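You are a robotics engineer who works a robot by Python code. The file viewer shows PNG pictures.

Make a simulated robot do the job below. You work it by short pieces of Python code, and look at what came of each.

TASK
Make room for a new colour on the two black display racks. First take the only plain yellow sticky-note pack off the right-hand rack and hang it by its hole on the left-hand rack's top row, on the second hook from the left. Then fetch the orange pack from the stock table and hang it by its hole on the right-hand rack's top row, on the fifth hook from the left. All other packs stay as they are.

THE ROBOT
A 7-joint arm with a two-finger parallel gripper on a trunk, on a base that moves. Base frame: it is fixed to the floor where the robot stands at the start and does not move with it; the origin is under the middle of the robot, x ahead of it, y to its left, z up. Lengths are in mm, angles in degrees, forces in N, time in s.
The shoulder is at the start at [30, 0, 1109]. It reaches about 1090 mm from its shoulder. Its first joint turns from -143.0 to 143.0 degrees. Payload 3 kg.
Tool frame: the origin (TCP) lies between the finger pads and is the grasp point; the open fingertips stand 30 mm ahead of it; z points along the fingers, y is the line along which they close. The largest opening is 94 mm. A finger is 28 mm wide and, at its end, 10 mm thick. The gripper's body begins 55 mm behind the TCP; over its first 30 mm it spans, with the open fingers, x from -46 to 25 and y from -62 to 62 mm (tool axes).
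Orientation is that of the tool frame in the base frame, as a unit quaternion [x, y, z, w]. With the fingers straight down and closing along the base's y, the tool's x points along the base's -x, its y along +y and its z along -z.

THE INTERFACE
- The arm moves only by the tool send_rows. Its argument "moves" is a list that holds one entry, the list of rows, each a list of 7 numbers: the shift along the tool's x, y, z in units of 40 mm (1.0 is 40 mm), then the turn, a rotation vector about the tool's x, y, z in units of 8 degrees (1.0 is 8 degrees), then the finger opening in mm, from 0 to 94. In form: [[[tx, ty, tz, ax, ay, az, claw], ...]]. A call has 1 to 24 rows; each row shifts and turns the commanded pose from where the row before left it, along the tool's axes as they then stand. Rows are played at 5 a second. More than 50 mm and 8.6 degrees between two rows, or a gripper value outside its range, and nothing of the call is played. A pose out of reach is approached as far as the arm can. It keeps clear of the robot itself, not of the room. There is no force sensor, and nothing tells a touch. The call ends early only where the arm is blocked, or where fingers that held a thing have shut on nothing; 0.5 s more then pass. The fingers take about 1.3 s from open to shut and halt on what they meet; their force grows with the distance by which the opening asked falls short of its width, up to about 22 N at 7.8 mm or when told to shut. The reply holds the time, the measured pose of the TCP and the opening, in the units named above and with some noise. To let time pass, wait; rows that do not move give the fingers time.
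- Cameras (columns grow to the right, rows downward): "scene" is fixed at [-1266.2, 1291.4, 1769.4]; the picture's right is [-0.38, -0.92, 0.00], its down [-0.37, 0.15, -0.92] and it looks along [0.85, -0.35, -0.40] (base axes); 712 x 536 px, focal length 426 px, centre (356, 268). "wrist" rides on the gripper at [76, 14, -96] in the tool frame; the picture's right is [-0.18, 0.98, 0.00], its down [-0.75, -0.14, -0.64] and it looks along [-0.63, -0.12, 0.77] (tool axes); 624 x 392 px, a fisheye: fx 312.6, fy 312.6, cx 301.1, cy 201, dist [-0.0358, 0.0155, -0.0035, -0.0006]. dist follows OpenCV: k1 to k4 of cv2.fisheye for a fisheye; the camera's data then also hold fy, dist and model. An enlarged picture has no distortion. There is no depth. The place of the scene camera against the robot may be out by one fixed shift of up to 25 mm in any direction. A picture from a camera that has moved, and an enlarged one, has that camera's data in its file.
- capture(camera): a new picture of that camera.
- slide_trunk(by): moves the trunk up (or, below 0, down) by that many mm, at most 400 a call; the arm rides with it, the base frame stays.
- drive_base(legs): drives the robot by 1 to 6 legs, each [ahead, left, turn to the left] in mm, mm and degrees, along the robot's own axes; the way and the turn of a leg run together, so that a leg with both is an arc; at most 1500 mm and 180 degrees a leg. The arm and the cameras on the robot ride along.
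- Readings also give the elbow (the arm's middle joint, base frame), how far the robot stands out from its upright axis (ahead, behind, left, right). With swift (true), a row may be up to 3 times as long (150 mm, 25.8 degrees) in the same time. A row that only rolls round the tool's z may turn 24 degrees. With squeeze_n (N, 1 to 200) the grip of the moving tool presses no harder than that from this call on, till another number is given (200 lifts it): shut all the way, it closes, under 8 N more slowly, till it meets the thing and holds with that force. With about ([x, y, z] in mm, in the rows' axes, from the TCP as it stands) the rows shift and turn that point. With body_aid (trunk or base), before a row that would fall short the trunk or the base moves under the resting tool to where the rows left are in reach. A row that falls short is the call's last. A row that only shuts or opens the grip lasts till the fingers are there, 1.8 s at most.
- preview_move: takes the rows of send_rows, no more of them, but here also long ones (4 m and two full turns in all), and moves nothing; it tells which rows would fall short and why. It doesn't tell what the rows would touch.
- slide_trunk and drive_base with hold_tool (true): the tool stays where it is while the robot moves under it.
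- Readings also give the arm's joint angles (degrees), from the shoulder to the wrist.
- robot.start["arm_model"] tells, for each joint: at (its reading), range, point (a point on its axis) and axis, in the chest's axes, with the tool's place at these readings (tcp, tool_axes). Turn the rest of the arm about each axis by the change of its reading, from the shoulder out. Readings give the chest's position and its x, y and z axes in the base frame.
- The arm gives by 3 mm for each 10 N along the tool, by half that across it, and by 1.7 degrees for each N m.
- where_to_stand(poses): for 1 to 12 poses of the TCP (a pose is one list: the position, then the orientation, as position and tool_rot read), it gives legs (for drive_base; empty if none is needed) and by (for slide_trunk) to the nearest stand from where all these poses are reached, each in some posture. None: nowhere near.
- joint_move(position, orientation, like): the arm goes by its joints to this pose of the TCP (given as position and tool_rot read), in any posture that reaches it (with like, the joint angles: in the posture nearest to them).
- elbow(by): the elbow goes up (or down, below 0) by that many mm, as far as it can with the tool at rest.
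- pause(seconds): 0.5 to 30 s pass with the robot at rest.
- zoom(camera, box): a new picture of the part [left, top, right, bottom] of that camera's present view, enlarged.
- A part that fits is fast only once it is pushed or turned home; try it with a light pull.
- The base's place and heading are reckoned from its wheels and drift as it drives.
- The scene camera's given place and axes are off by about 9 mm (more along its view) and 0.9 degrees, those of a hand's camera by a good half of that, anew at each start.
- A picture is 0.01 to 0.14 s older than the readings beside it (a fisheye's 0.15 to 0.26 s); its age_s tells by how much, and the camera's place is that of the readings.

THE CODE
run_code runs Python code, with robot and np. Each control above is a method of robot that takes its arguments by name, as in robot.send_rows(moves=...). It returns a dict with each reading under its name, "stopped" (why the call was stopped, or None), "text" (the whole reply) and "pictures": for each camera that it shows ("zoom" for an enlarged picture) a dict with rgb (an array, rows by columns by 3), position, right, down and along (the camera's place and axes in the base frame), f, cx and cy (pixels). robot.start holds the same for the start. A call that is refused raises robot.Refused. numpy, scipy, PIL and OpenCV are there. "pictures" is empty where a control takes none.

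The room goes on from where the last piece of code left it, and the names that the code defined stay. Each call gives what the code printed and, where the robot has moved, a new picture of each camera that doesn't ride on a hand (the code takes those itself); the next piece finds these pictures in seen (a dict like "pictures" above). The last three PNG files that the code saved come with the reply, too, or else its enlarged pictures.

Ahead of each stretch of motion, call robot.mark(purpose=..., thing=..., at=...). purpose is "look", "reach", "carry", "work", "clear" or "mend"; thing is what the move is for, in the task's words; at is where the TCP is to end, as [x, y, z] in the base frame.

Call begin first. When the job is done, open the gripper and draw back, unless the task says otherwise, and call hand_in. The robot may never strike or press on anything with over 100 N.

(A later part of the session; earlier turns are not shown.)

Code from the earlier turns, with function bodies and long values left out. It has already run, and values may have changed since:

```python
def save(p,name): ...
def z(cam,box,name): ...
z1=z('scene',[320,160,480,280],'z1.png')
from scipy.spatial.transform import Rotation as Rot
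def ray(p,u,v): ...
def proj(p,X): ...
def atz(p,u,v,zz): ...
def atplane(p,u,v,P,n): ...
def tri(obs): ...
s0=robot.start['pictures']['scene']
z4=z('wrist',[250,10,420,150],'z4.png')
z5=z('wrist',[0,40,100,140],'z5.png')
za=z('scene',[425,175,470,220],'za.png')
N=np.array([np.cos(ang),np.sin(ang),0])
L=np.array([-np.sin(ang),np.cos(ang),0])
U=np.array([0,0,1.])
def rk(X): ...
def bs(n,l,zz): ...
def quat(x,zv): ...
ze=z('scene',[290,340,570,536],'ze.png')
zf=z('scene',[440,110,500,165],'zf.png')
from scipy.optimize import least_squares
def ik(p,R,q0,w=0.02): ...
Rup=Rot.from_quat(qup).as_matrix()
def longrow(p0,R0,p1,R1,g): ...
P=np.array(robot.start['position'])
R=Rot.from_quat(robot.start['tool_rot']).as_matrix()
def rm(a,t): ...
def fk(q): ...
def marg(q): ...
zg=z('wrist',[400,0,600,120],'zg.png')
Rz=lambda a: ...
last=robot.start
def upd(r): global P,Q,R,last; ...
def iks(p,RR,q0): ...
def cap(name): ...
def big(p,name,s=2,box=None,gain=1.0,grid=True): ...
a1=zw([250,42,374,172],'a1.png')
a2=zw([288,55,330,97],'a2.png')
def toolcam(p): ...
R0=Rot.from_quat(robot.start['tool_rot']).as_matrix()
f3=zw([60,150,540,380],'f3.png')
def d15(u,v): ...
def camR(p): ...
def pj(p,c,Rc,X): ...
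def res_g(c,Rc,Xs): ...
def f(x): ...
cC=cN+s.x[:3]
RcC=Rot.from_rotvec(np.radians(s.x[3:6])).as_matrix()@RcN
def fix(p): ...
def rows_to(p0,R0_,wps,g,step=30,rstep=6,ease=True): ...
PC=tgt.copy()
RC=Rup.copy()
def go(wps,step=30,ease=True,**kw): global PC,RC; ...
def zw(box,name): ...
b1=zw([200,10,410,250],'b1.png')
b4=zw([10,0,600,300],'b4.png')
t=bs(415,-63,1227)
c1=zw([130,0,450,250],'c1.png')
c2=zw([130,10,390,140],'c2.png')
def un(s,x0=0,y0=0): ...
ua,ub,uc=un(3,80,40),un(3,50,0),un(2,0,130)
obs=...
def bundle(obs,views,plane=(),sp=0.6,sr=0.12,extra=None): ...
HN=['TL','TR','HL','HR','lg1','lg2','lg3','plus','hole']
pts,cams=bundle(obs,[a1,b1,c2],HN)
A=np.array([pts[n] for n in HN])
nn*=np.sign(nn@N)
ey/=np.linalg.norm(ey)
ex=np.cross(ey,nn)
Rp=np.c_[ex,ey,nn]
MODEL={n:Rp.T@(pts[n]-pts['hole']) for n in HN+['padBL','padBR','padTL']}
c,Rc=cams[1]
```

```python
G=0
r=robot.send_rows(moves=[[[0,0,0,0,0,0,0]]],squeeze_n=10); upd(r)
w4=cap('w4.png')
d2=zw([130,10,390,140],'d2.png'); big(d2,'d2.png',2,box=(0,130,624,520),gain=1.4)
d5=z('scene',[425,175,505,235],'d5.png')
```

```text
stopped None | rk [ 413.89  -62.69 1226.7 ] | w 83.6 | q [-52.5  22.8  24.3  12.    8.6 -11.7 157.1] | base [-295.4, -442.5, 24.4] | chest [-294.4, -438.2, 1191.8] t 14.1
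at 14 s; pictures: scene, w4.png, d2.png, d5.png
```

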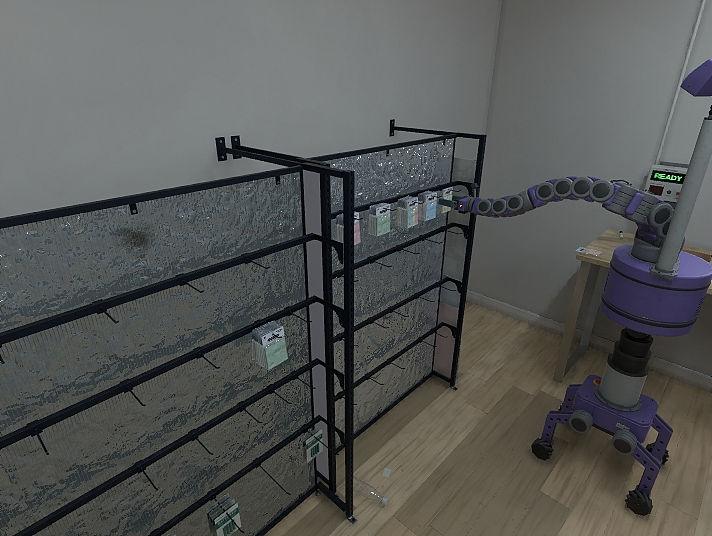

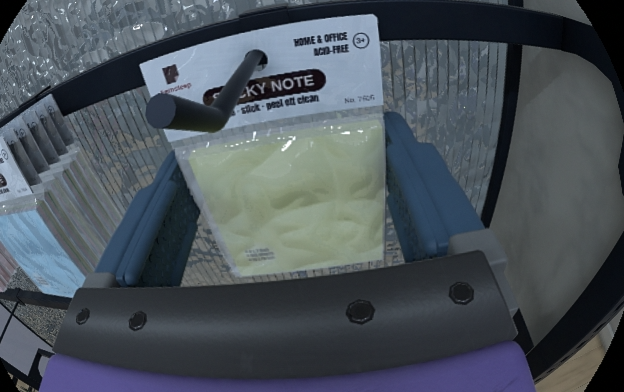

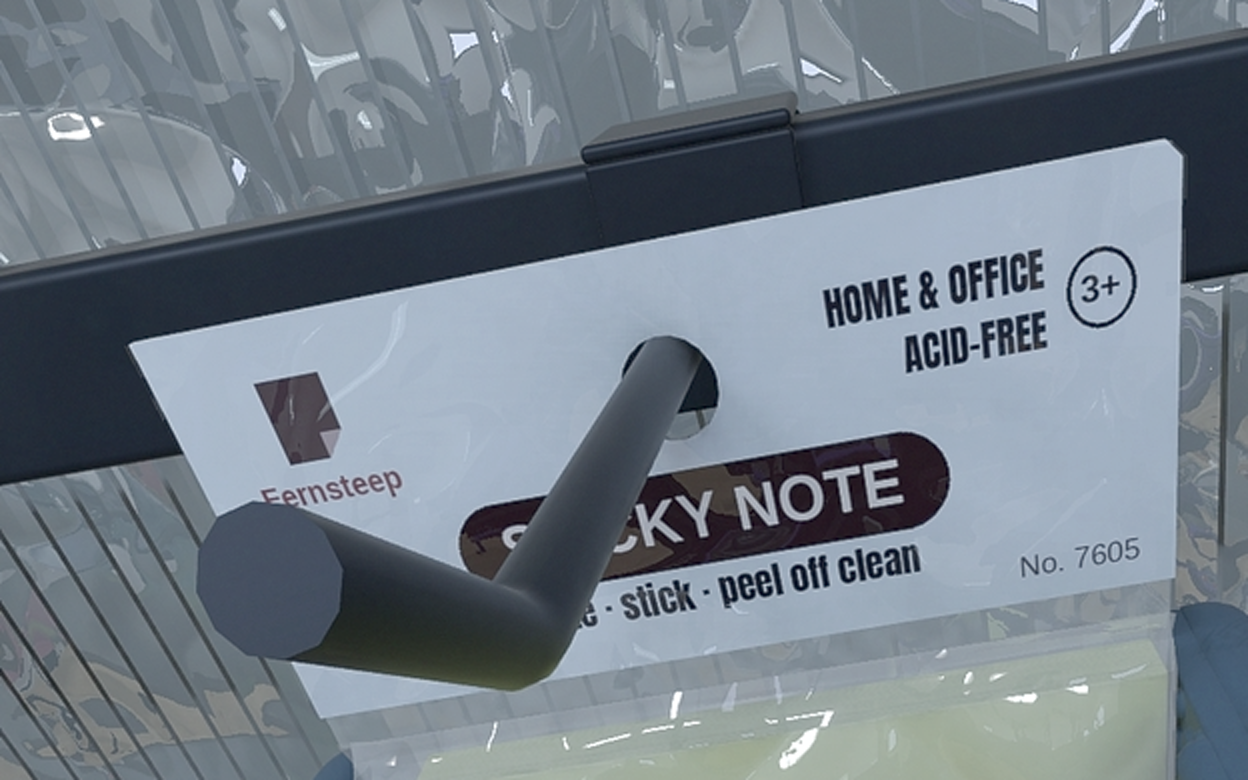

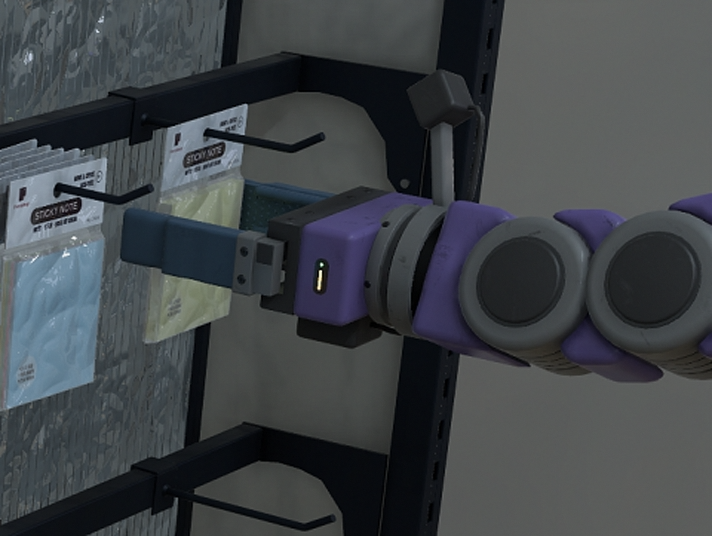

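```python
G0=PC.copy()
t=G0+bs(-49,0.3,2.2)
robot.mark(purpose='carry',thing='plain yellow sticky-note pack',at=t.tolist())
r=go([G0+bs(-2,0,1.5),G0+bs(-9,0.1,1.9),G0+bs(-19,0.2,2.0),G0+bs(-30,0.2,2.1),G0+bs(-40,0.3,2.1),G0+bs(-46,0.3,2.2),t],ease=False)
e2=zw([130,10,390,140],'e2.png'); big(e2,'e2.png',2,box=(0,130,624,520),gain=1.4)
e5=z('scene',[435,175,485,215],'e5.png')
```

```text
stopped None | rk [ 365.01  -61.66 1229.1 ] | w 83.6 | q [-51.1  18.7  26.   17.6   4.1 -16.6 151.4] | base [-295.3, -442.5, 24.4] | chest [-294.6, -438.5, 1191.8] t 15.7
  rows 7 err [-0.99  1.04 -0.1 ] [-0.11 -0.08  0.02]
at 16 s; pictures: scene, e2.png, e5.png
```

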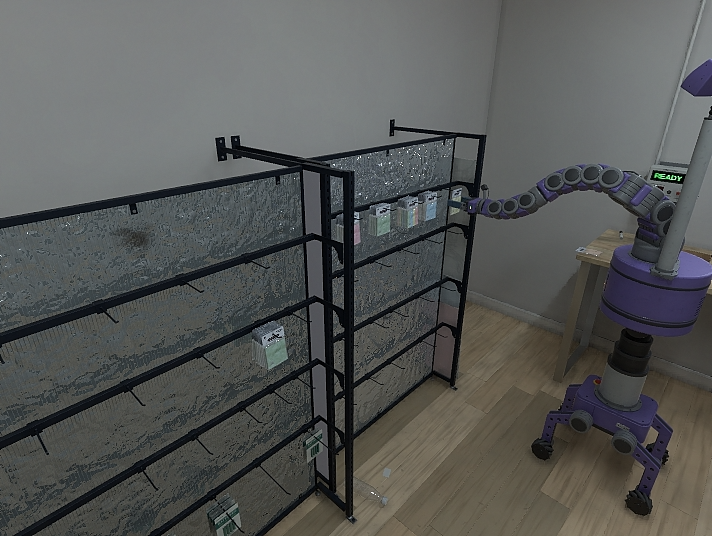

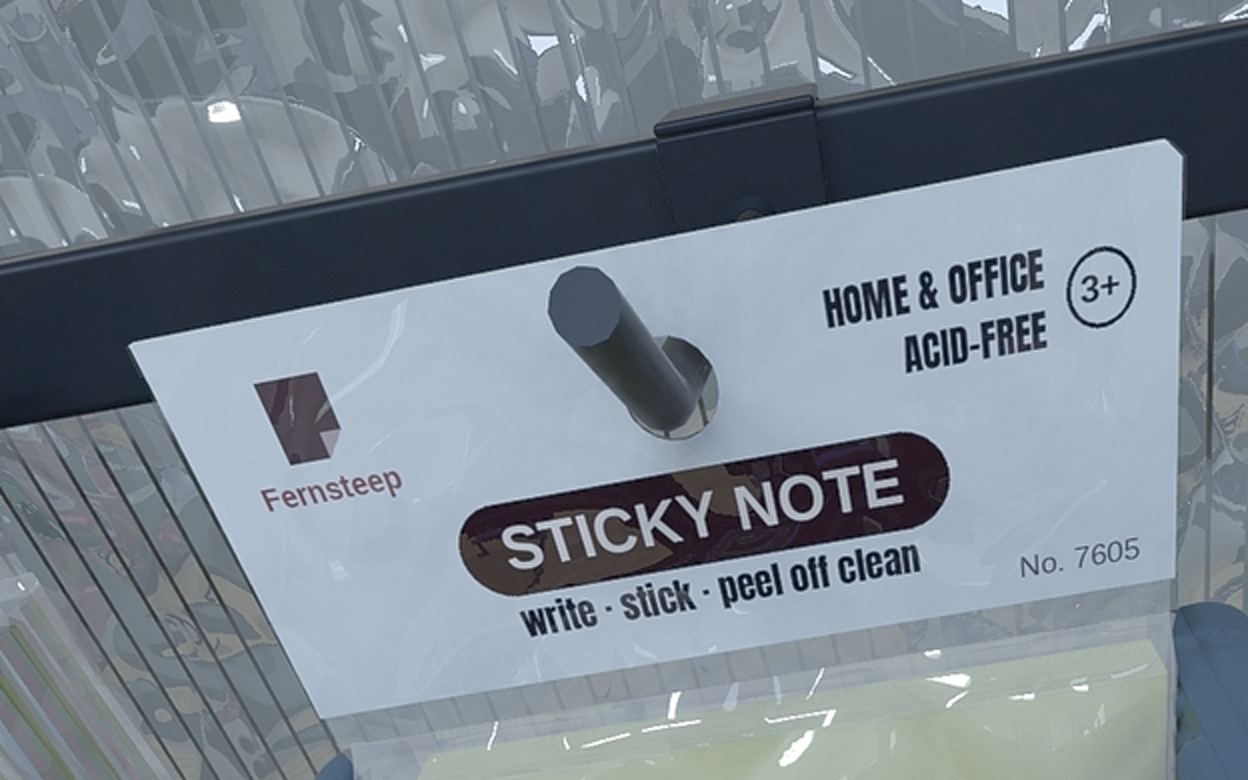

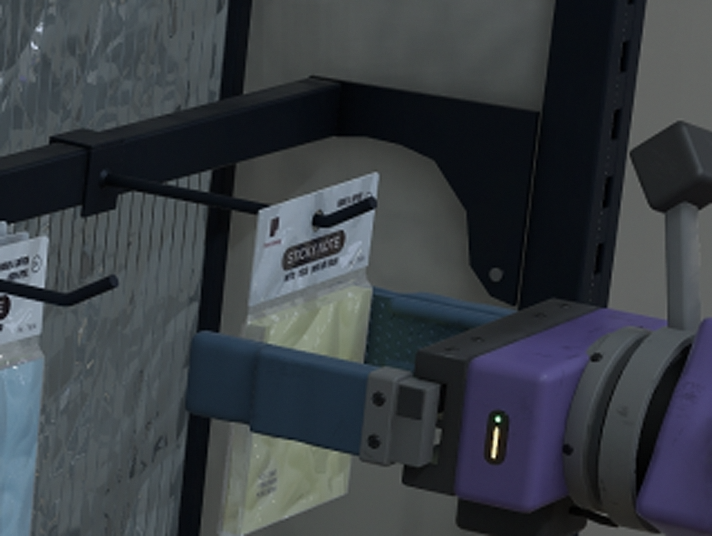

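```python
def tc(p):
    q=dict(p); q['right'],q['down'],q['along']=RcC.T; q['position']=cC; return q
def pnp(p,o,x0=(50,0,14)):
    def f(x):
        Rr=Rot.from_rotvec(np.radians(x[3:])).as_matrix()
        return np.concatenate([pj(p,cC,RcC,x[:3]+Rr@MODEL[n])-uv for n,uv in o.items()])
    s=least_squares(f,np.r_[x0,0,0,0.]); print('pnp',s.x,'rms',np.sqrt(np.mean(s.fun**2))); return s.x
oY=dict(TL=uc(128,343),TR=uc(1166,139),HL=uc(322,718),HR=uc(1175,579),lg1=uc(254,384),lg2=uc(318,372),lg3=uc(290,465),plus=uc(1101.5,287),hole=uc(670.5,388))
hy=pnp(e2,oY); HY=hy[:3]
for dz in (20,22,24):
    print(dz,'tip',atplane(tc(e2),*uc(585,306),HY-[0,0,dz],U)-HY,'bend',atplane(tc(e2),*uc(665,402),HY-[0,0,dz-17.6],U)-HY)
print('tri tip',rk(tri([(fix(e2),*uc(585,306)),(fix(d2),*uc(270,580))])[0]),'hole now',rk(P+R@HY))
```

```text
pnp [49.97  1.26 12.88  1.53  0.32  1.05] rms 0.21675726336503276
20 tip [ 10.04  -0.38 -20.  ] bend [-0.44 -0.27 -2.4 ]
22 tip [ 10.33   0.09 -22.  ] bend [ 0.01  0.12 -4.4 ]
24 tip [ 10.63   0.55 -24.  ] bend [ 0.46  0.5  -6.4 ]
tri tip [ 357.99  -62.68 1288.8 ] hole now [ 377.96  -62.96 1279.06]
at 16 s; pictures: none, as the robot has not moved
```

```python
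G1=PC.copy()
t=bs(205,-62.7,1255)
robot.mark(purpose='carry',thing='plain yellow sticky-note pack',at=t.tolist())
r=go([G1+bs(*d) for d in [(-3.2,0,0.1),(-9,0,3.4),(-15,0,6.8),(-21,0,10.2),(-28,0,14),(-42,0,18),(-65,0,21),(-95,0,23.5),(-125,0,25),(-148,0,25.6)]]+[t],ease=False)
g2=zw([130,10,390,140],'g2.png'); big(g2,'g2.png',2,box=(0,130,624,520),gain=1.4)
g3=zw([0,150,80,380],'g3.png'); big(g3,'g3.png',1.5,gain=1.5)
w5=cap('w5.png')
print(rk(atz(fix(dict(zg,P=z4['P'],R=R0)),152,237,0)),rk(atz(fix(dict(zg,P=z4['P'],R=R0)),153,148,0)),rk(atz(fix(z4),57,108,0)))
```

```text
stopped None | rk [ 204.77  -61.69 1255.1 ] | w 83.6 | q [-39.2  11.   27.4  31.6   0.6 -28.5 136.6] | base [-295.4, -442.5, 24.4] | chest [-296.4, -439.7, 1191.8] t 18.8
  rows 13 err [-0.23  1.01  0.1 ] [ 0.06 -0.19 -0.12]
[378.13 788.52   0.  ] [234.96 816.5    0.  ] [ 361.  -240.6    0. ]
at 19 s; pictures: scene, g2.png, g3.png, w5.png
```

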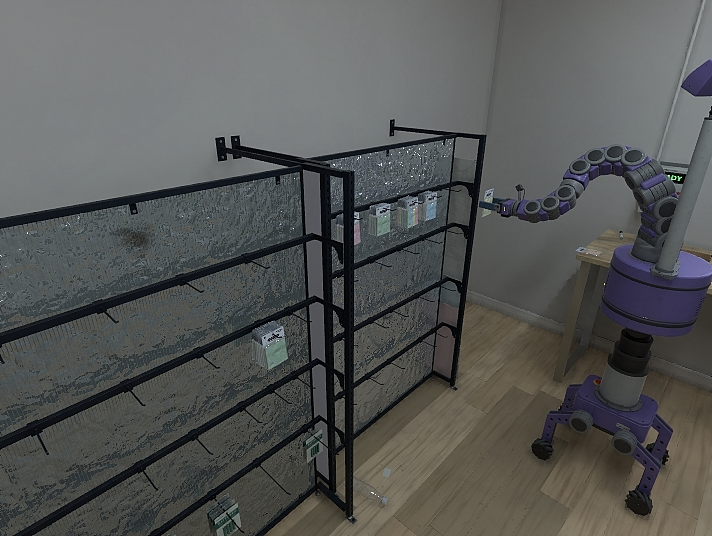

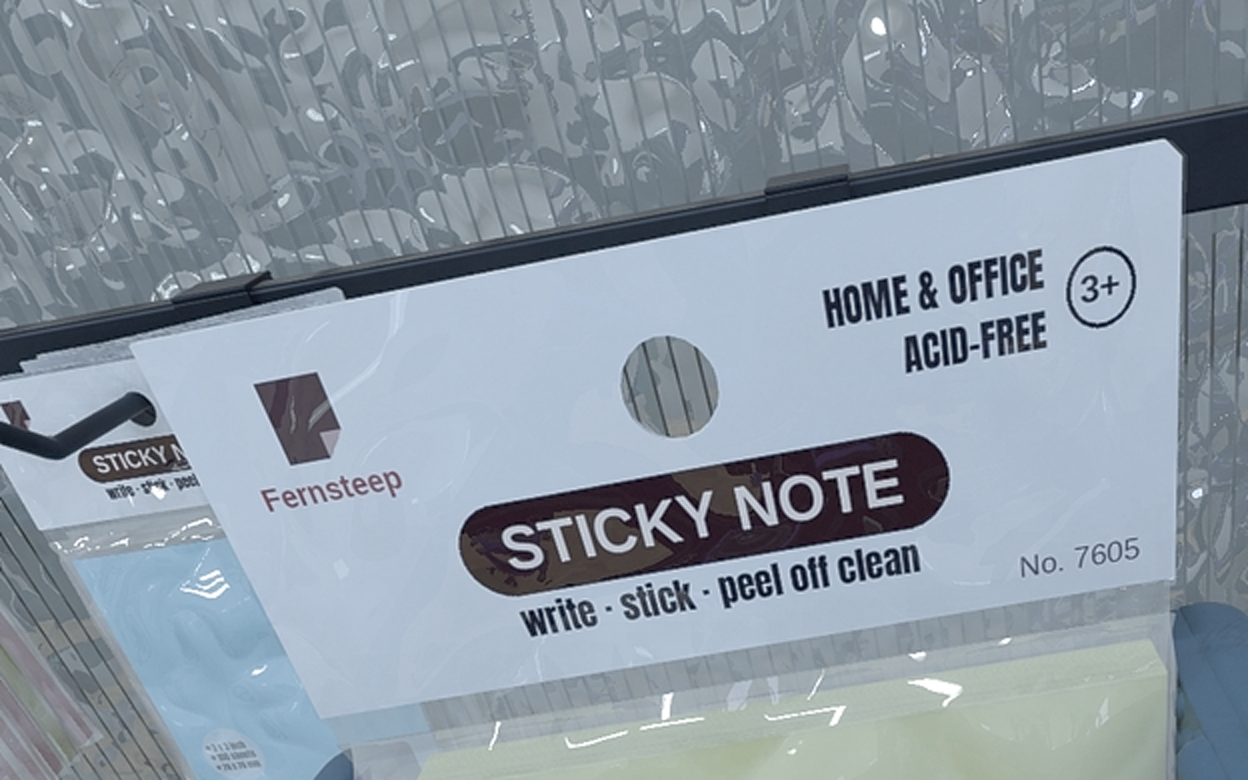

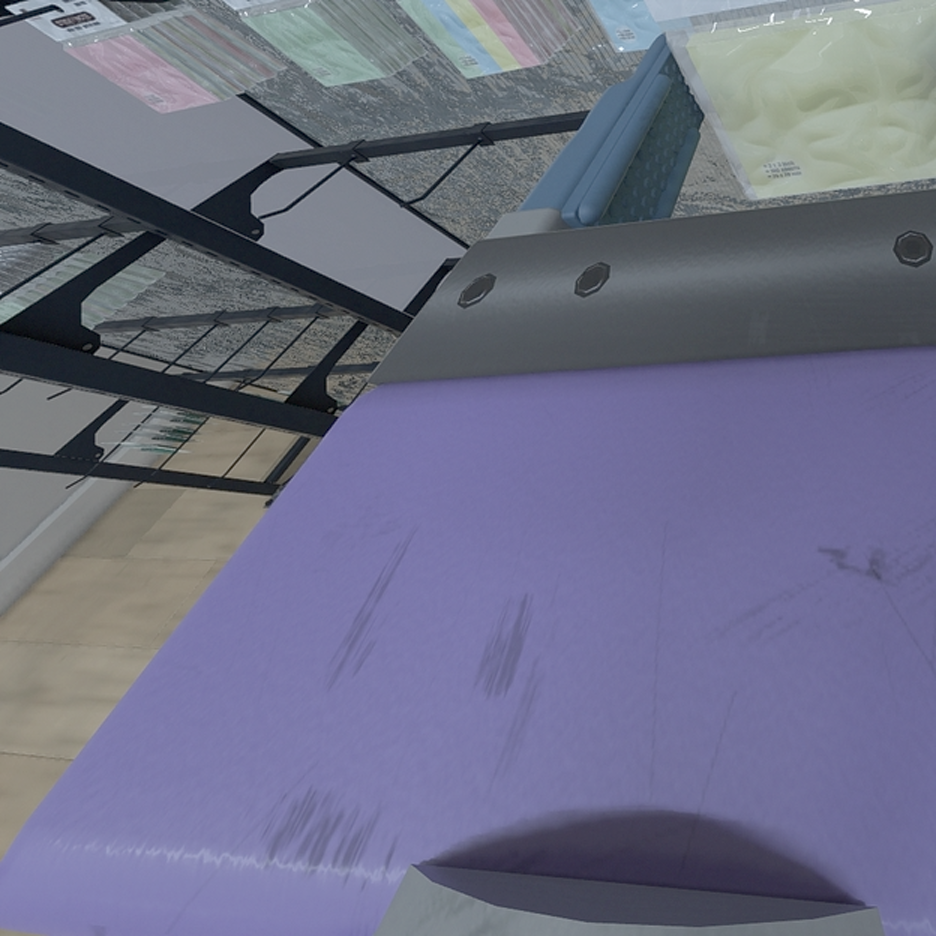

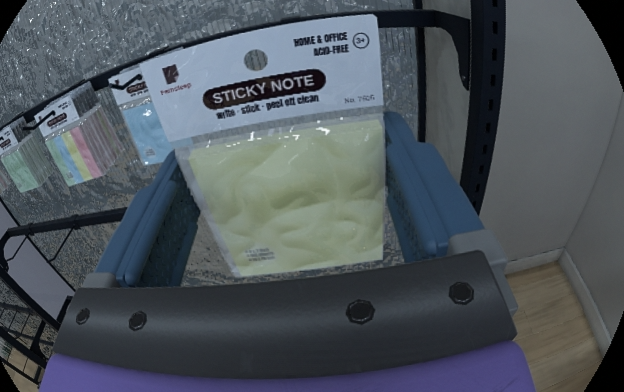

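```python
print('far foot',rk(atz(fix(g3),*d15(268,504),0)), 'wall',rk(atz(fix(g3),*d15(0,612),0)),rk(atz(fix(g3),*d15(135,488),0)))
g4=zw([0,270,30,350],'g4.png'); big(g4,'g4.png',1.5,gain=1.6)
g5=zw([0,200,20,300],'g5.png'); big(g5,'g5.png',1.5,gain=1.6)
g6=z('scene',[0,290,120,380],'g6.png'); big(g6,'g6.png',1,gain=1.6)
for p in (g4,g5): print([d.round() for d in (proj(fix(p),bs(340,l,1278))*1.5 for l in (1080,1280,1470,1660,1860))])
```

```text
far foot [ 228.49 1849.2     0.  ] wall [  30.75 2474.28    0.  ] [ 271.7  2425.25    0.  ]
[array([-2629.,  -293.]), array([-3190.,  -183.]), array([-3662.,   -91.]), array([-4084.,    -8.]), array([-4482.,    70.])]
[array([-2879.,   258.]), array([-3469.,   374.]), array([-3964.,   471.]), array([-4406.,   557.]), array([-4824.,   639.])]
at 19 s; pictures: g4.png, g5.png, g6.png
```

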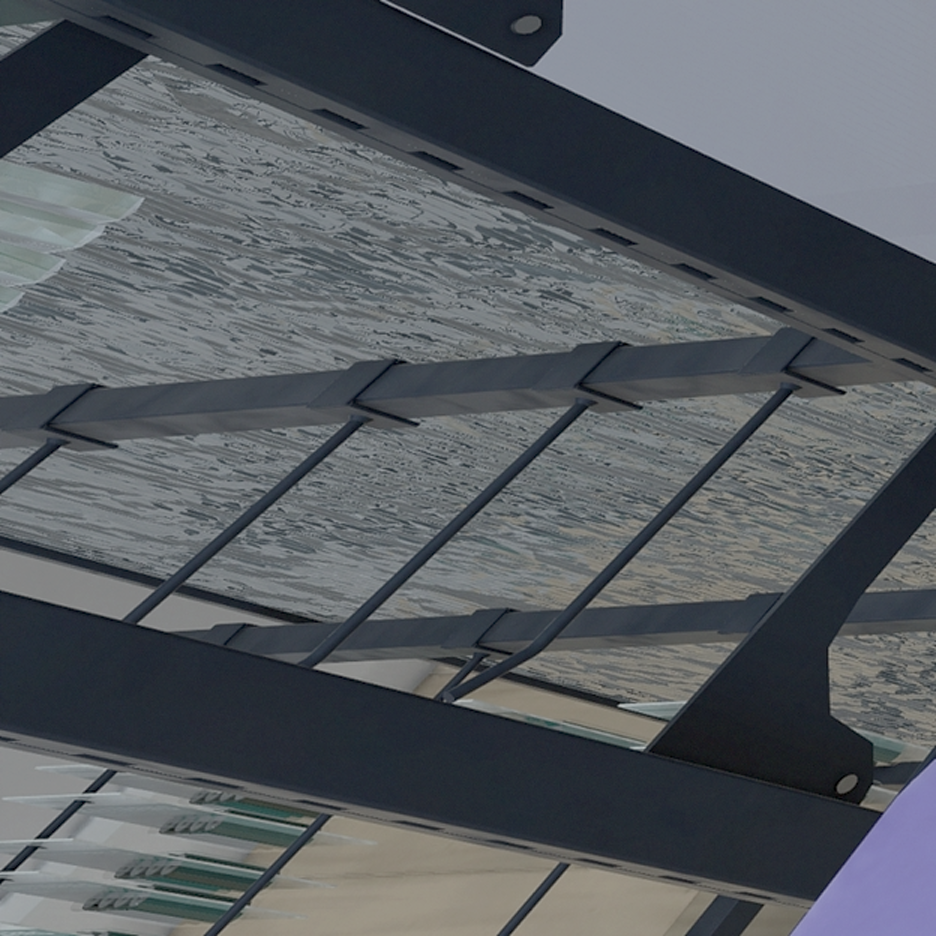

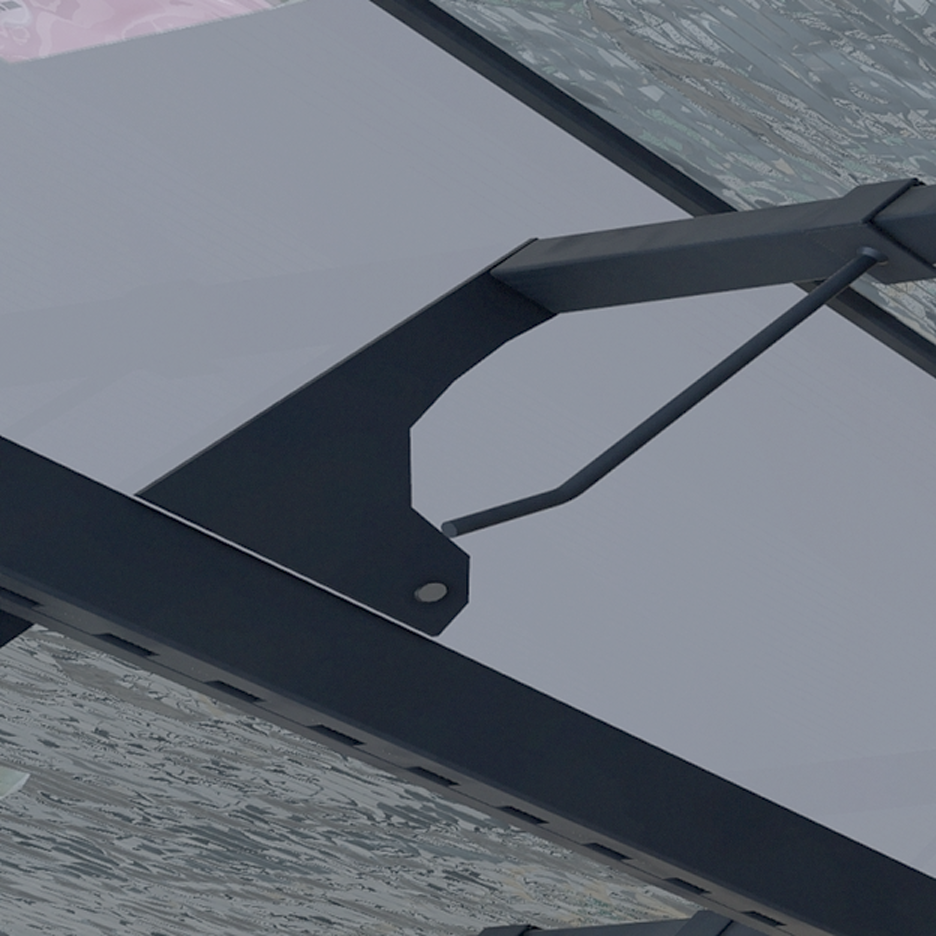

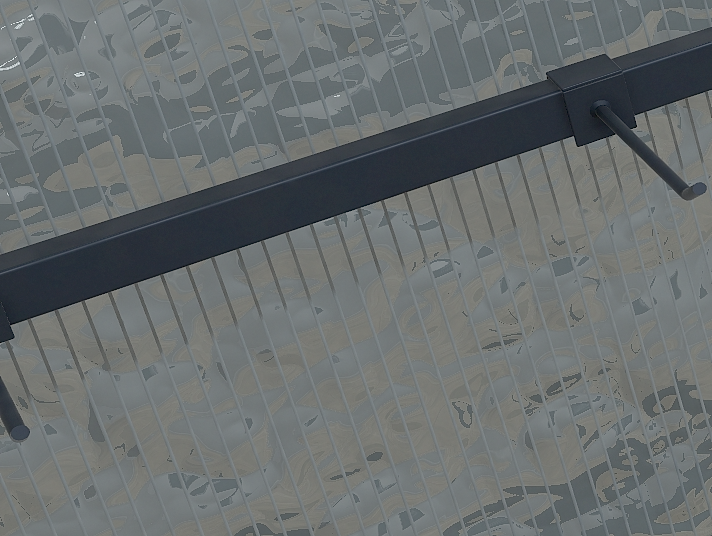

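```python
h1=z('scene',[420,350,580,410],'h1.png'); big(h1,'h1.png',1.5,gain=1.5)
h2=z('scene',[300,210,380,290],'h2.png'); big(h2,'h2.png',1,gain=1.6)
h3=z('scene',[160,240,290,310],'h3.png'); big(h3,'h3.png',1,gain=1.6)
```

```text
at 19 s; pictures: h1.png, h2.png, h3.png
```

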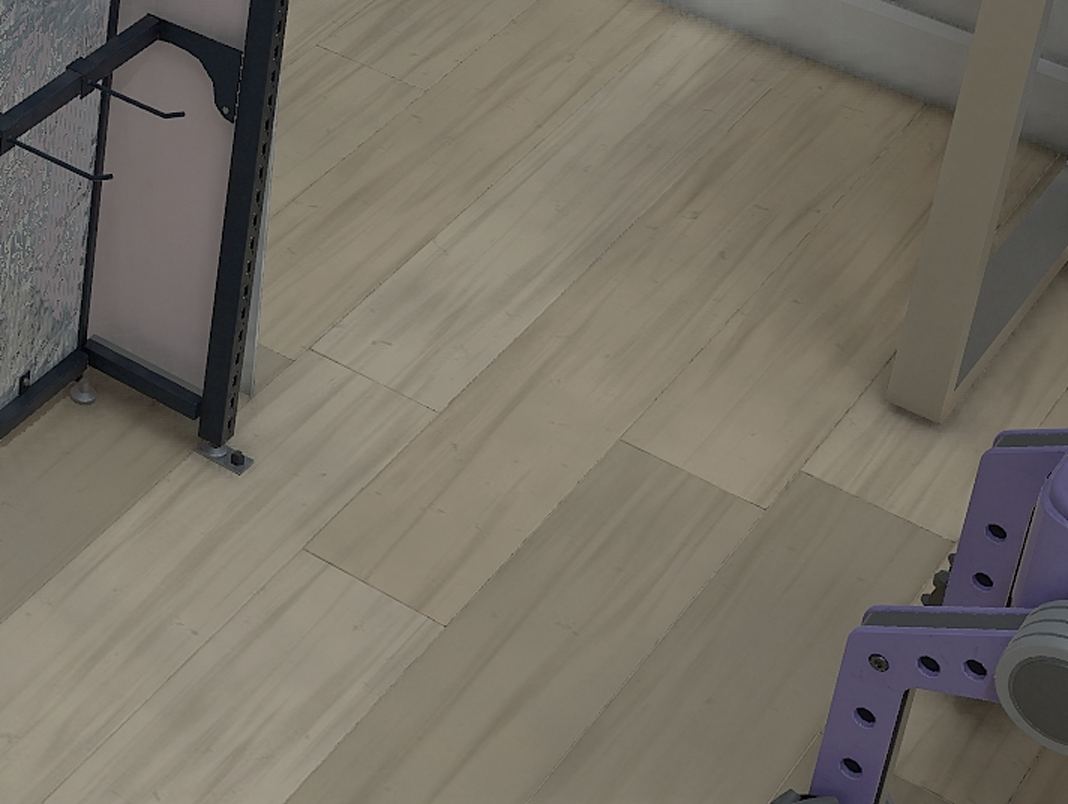

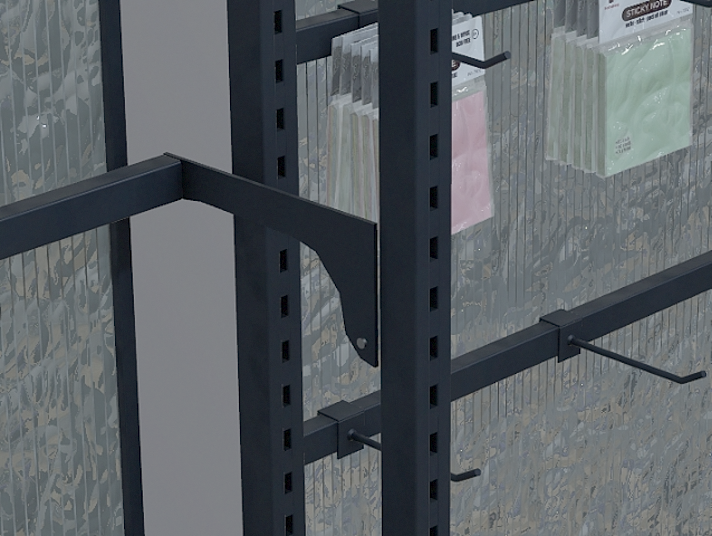

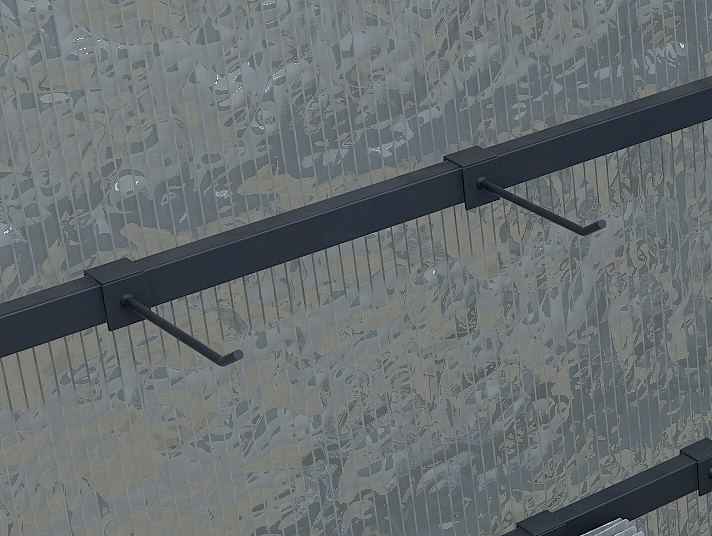

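```python
z5['P']=z4['P'];z5['R']=R0
known=[(h1,d15(237,459),bs(361,-240.6,5)),(ze,(161,495),bs(235,816.5,5)),(h1,d15(887,400),atz(fix(z5),488,462,0)),(za,(520,181),bs(357,-63,1288.6)),(za,(284,158),bs(468.5,-64,1278)),
(zf,(200,452),z4['P']+R0@np.array([14,53,30])),(zf,(375,440),z4['P']+R0@np.array([14,-49,30]))]
LH=[(h3,(481,183),(602,224)),(h3,(126,301),(238,355)),(g6,(600,109),(700,188)),(g6,None,(20,433))]
Rs=camR(s0); cs=s0['position']
def f(x):
    c=cs+x[:3]; Rc=Rot.from_rotvec(np.radians(x[3:6])).as_matrix()@Rs; r=list(x[:3]/15)+list(x[3:6]/.7)
    for k,(p,uv,X) in enumerate(known): r+=list((pj(p,c,Rc,X)-uv)/p['f']*np.linalg.norm(X-c)/(15 if X[2]<100 else 4))
    n0,h0,sl=x[6:9]
    for (p,a,b),l in zip(LH,x[9:]):
        T=bs(n0+sl*(l-1400),l,h0); r+=list((pj(p,c,Rc,T)-b)/1.5)
        if a: r+=list((pj(p,c,Rc,T+bs(111.7,-111.7*sl,-10.4))-a)/1.5)
    r+=[(h0-1288.6)/15]
    return np.array(r)
s=least_squares(f,np.r_[np.zeros(6),250,1288,0,1080,1280,1470,1660]); print(s.x,s.x[8]*57.3); print(s.fun)
cS=cs+s.x[:3]; RS=Rot.from_rotvec(np.radians(s.x[3:6])).as_matrix()@Rs
def fs(p):
    q=dict(p); q['right'],q['down'],q['along']=RS.T; q['position']=cS; return q
for nm,uv in dict(R5=(628,136),R4=(542,161),R3=(463,189),R2=(340,220),R1=(190,260)).items(): print(nm,rk(atz(fs(z1),*uv,1288.6)))
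print('bottle',rk(atz(fs(ze),245,450,15)))
```

```text
[  -6.84   13.57    4.98    0.02    0.88    0.25  324.82 1278.98    0.01
 1076.1  1279.47 1482.23 1685.59] 0.7746051793356324
[-0.46  0.9   0.33  0.03  1.26  0.36 -0.44  0.23 -0.02  0.65  0.17  0.67
  2.3  -0.29  1.3  -0.13 -2.35  0.17 -1.29 -0.04  0.05 -0.01 -0.03  0.08
 -0.08 -0.04  0.02 -0.16  0.07  0.32 -0.05 -0.29  0.01  0.02 -0.64]
R5 [ 360.46  -50.48 1288.6 ]
R4 [ 370.76   99.43 1288.6 ]
R3 [ 369.31  239.87 1288.6 ]
R2 [ 390.94  401.7  1288.6 ]
R1 [ 410.38  581.62 1288.6 ]
bottle [183.72 651.87  15.  ]
at 19 s; pictures: none, as the robot has not moved
```

```python
for l in (800,817,835):
    print(l,[rk(atplane(fs(h2),*uv,l*L,L)).round() for uv in ((181,162),(378,223),(434,248))])
for l in (-240,-228):
    print(l,[rk(atplane(fs(za),*uv,l*L,L)).round() for uv in ((491,73),(667,100))])
print([rk(tri([(fix(f3),*d15(*a)),(fix(b4),*d15(*b))])[0]) for a,b in (((706,86),(680,268)),((778,102),(834,246)),((739,205),(726,387)))])
# left-rack post and second-row bracket hole, by both cameras
h4=z('scene',[300,270,380,400],'h4.png'); big(h4,'h4.png',1.5,gain=1.6)
```

```text
800 [array([ 440.,  800., 1275.]), array([ 299.,  800., 1279.]), array([ 262.,  800., 1276.])]
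817 [array([ 421.,  817., 1284.]), array([ 283.,  817., 1288.]), array([ 247.,  817., 1285.])]
835 [array([ 401.,  835., 1294.]), array([ 265.,  835., 1298.]), array([ 230.,  835., 1295.])]
-240 [array([ 482., -240., 1281.]), array([ 398., -240., 1283.])]
-228 [array([ 475., -228., 1284.]), array([ 392., -228., 1286.])]
[array([ 475.19, -233.55, 1283.14]), array([ 388.48, -234.32, 1286.59]), array([ 398.2 , -233.78, 1221.79])]
at 19 s; pictures: h4.png
```

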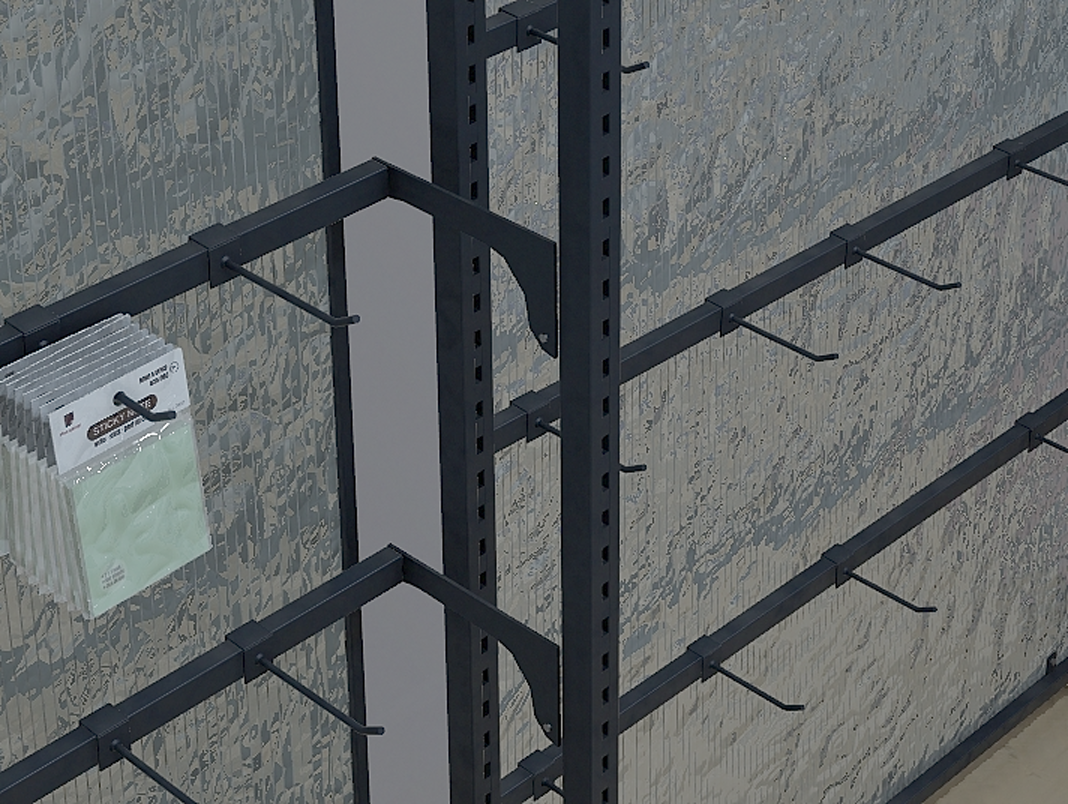

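```python
def drive(ds):
    global PC,RC
    hd=last['robot x, y, heading'][2]
    legs=[[float(x) for x in (Rz(-hd)@bs(dn,dl,0))[:2]]+[0.] for dn,dl in ds]
    b0=np.array(last['robot x, y, heading'])
    upd(robot.drive_base(legs=legs))
    b1_=np.array(last['robot x, y, heading']); Rd=Rz(b1_[2]-b0[2])
    PC=np.r_[b1_[:2],0]+Rd@(PC-np.r_[b0[:2],0]); RC=Rd@RC
    print('  err',rk(P-PC),np.degrees(Rot.from_matrix(RC.T@R).as_rotvec()))
robot.mark(purpose='carry',thing='plain yellow sticky-note pack',at=(PC+bs(-55,1545,0)).tolist())
drive([(-140,960),(85,585)])
w6=cap('w6.png')
i1=zw([10,0,600,300],'i1.png'); big(i1,'i1.png',2,box=(0,100,624,500),gain=1.6)
i2=zw([130,10,390,140],'i2.png'); big(i2,'i2.png',2,box=(0,130,624,520),gain=1.4)
```

```text
stopped None | rk [ 145.25 1513.51 1254.4 ] | w 83.7 | q [-38.   10.8  27.4  31.9   0.  -28.5 136.7] | base [-1017.2, 956.7, 24.5] | chest [-1019.1, 963.9, 1192.0] t 26.6
  err [ 0.72  1.8  -0.6 ] [ 0.04 -0.21 -0.2 ]
at 27 s; pictures: scene, w6.png, i1.png, i2.png
```

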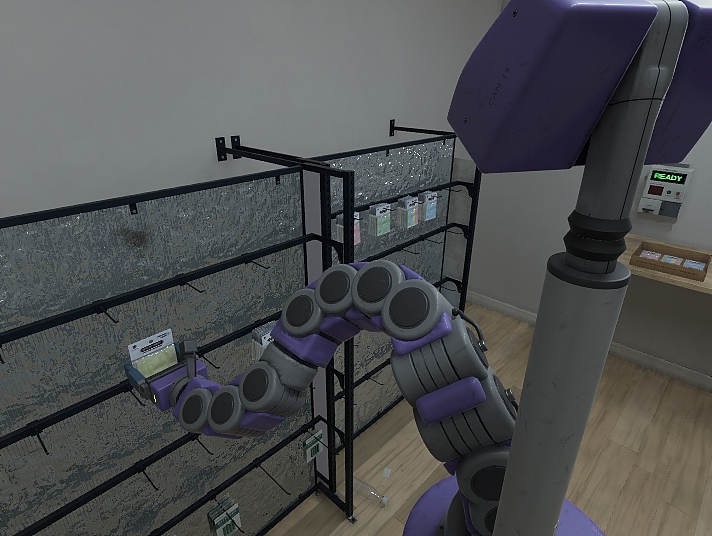

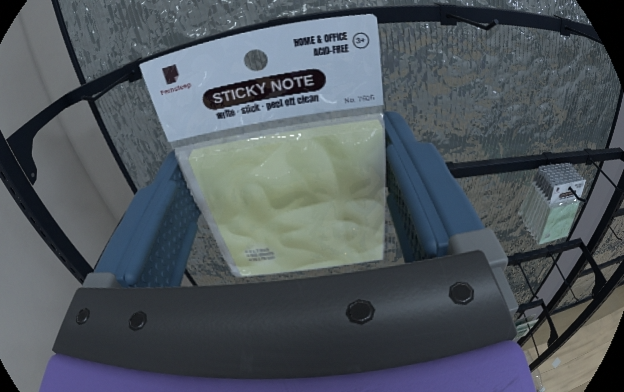

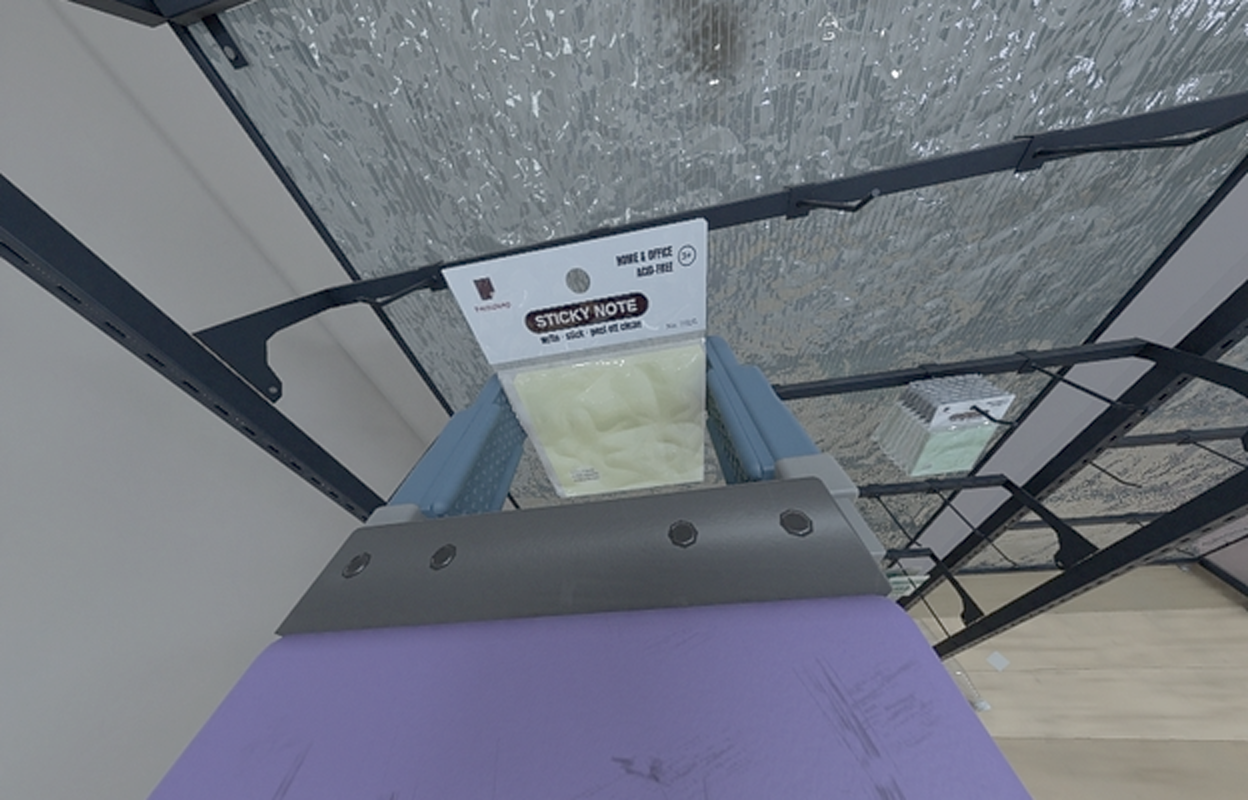

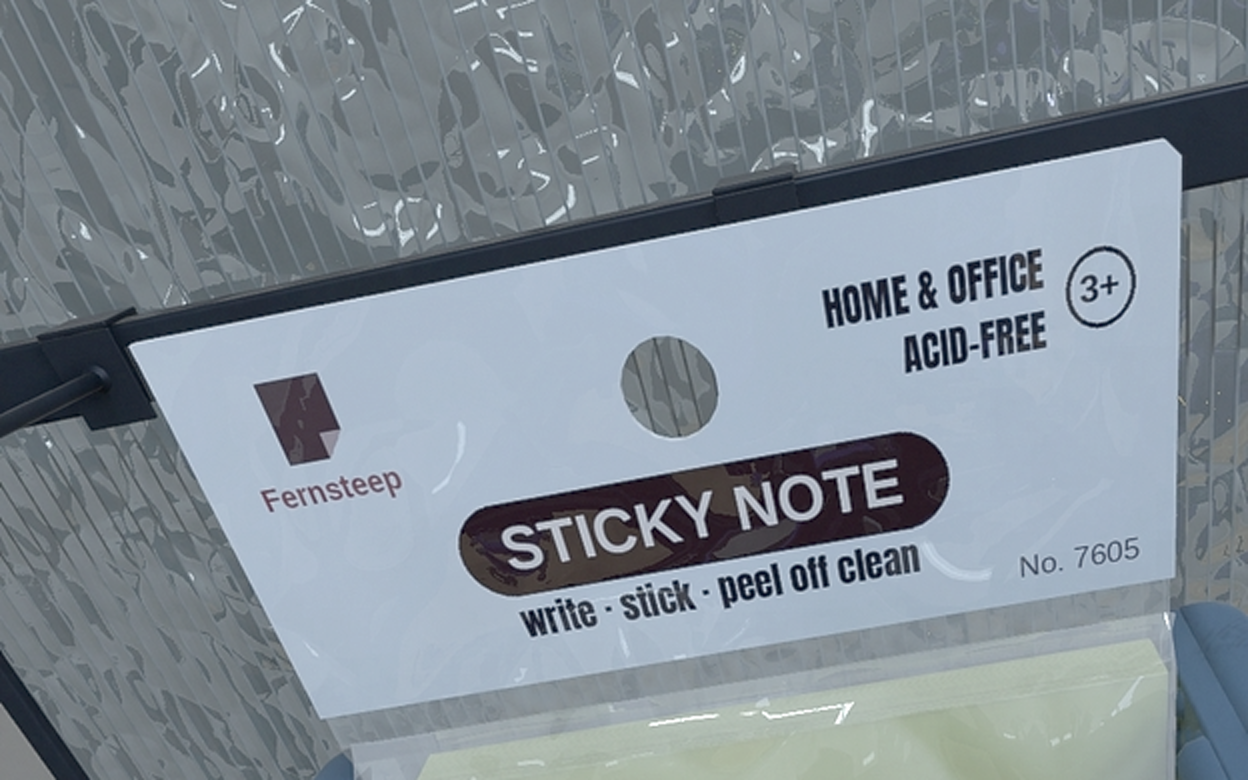

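```python
i3=zw([80,55,150,105],'i3.png'); big(i3,'i3.png',1.5,gain=1.8)
i4=zw([430,0,510,40],'i4.png'); big(i4,'i4.png',1.5,gain=1.8)
i5=z('scene',[80,290,200,380],'i5.png'); big(i5,'i5.png',1.5,gain=1.4)
```

```text
at 27 s; pictures: i3.png, i4.png, i5.png
```

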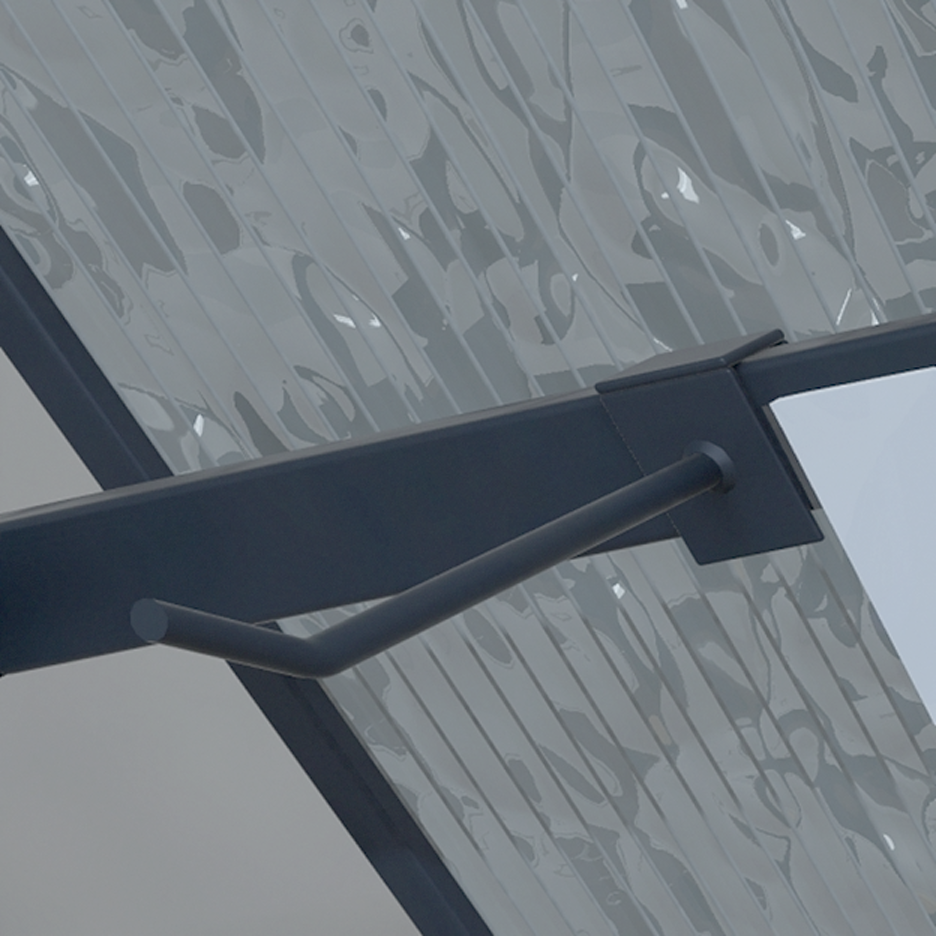

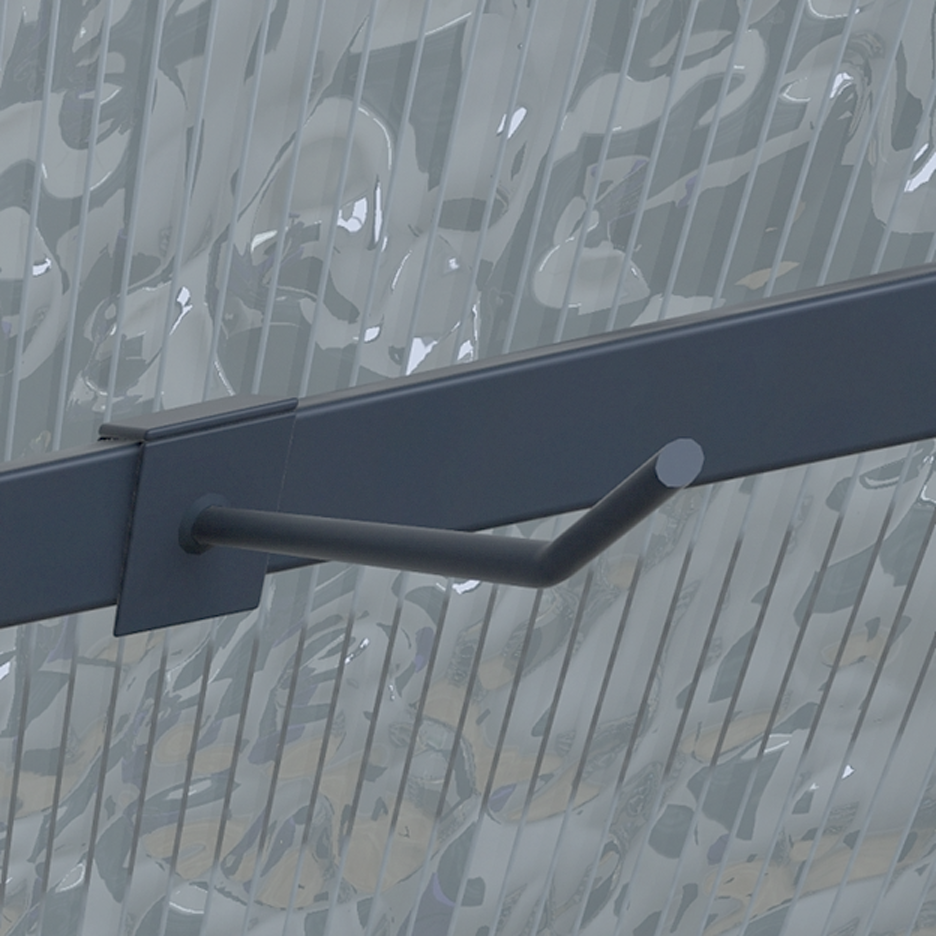

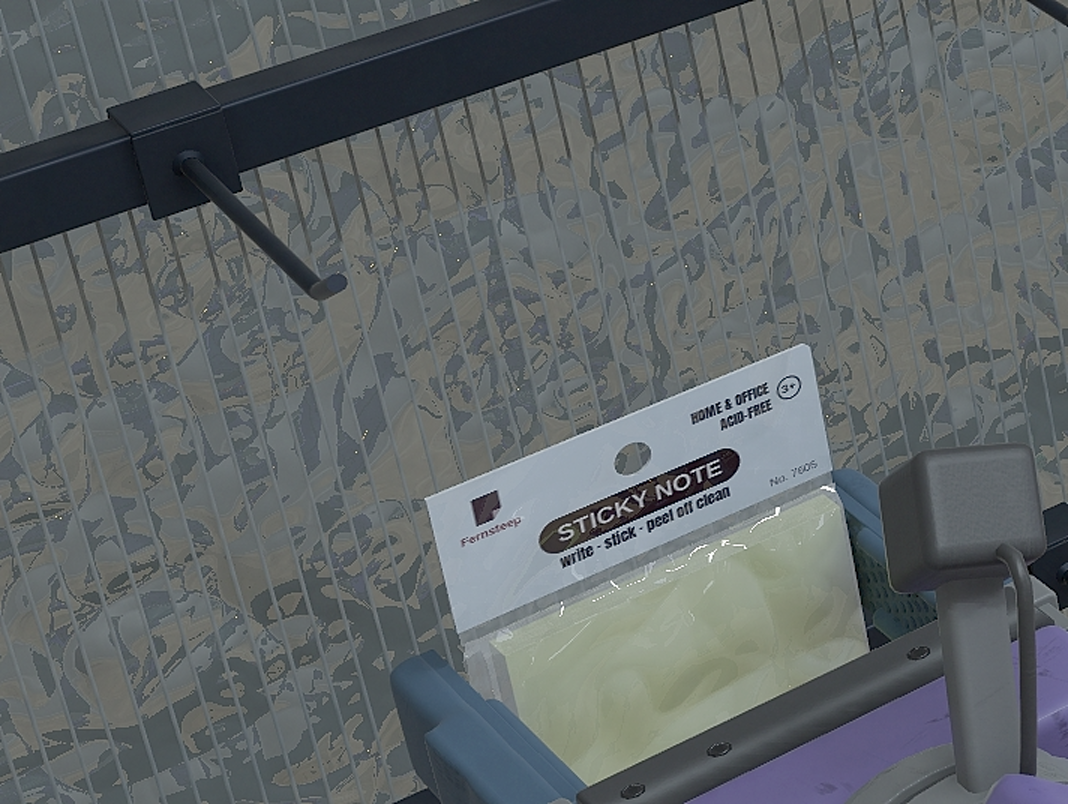

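```python
HK=dict(root=(0,0,0),bend=(-94,0,0),tip=(-111.5,0,10),bl=(0,11,11.3),br=(0,-11,11.3))
o1=dict(root=d15(712,466),bend=d15(322,657),tip=d15(149,621),bl=d15(599,393),br=d15(728,367))
o3=dict(root=d15(201,523),bend=d15(547,564),tip=d15(679,463),bl=d15(144,444),br=d15(296,413))
o2=dict(bl=uc(714,200),br=uc(795,185))
c_,Rc_=fix(i3)['position'],camR(fix(i3))
def f(x):
    n0,h0,yaw,roll,pit,ex=x[:6]; M=Rz(25.1+yaw)@Rot.from_rotvec(np.radians([roll,pit,0])).as_matrix(); r=[roll/.5,pit/.5,ex/5]
    for p,o,l in ((i3,o1,x[6]),(i2,o2,x[7]),(i4,o3,x[8])):
        for k,uv in o.items():
            v=np.array(HK[k],float); v[0]-=ex*(v[0]<0)
            r+=list(pj(p,c_,Rc_,bs(n0,1500,h0)+M@(v+[0,l,0]))-uv)
    return np.array(r)
s=least_squares(f,[430,1275,0,0,0,0,200,0,-200]); print(s.x,s.fun)
```

```text
[ 409.9  1280.18   -0.92   -0.18    0.36   -4.08  221.43   25.2  -171.46] [-0.36  0.73 -0.82 -1.63 -1.23 -2.    1.04  1.84 -1.76 -0.73  2.33  2.49
  0.54 -0.82 -1.22 -0.01 -2.57  1.28 -0.71  1.29  1.47 -0.69 -0.18 -2.18
  0.85  0.42 -0.76]
at 27 s; pictures: none, as the robot has not moved
```

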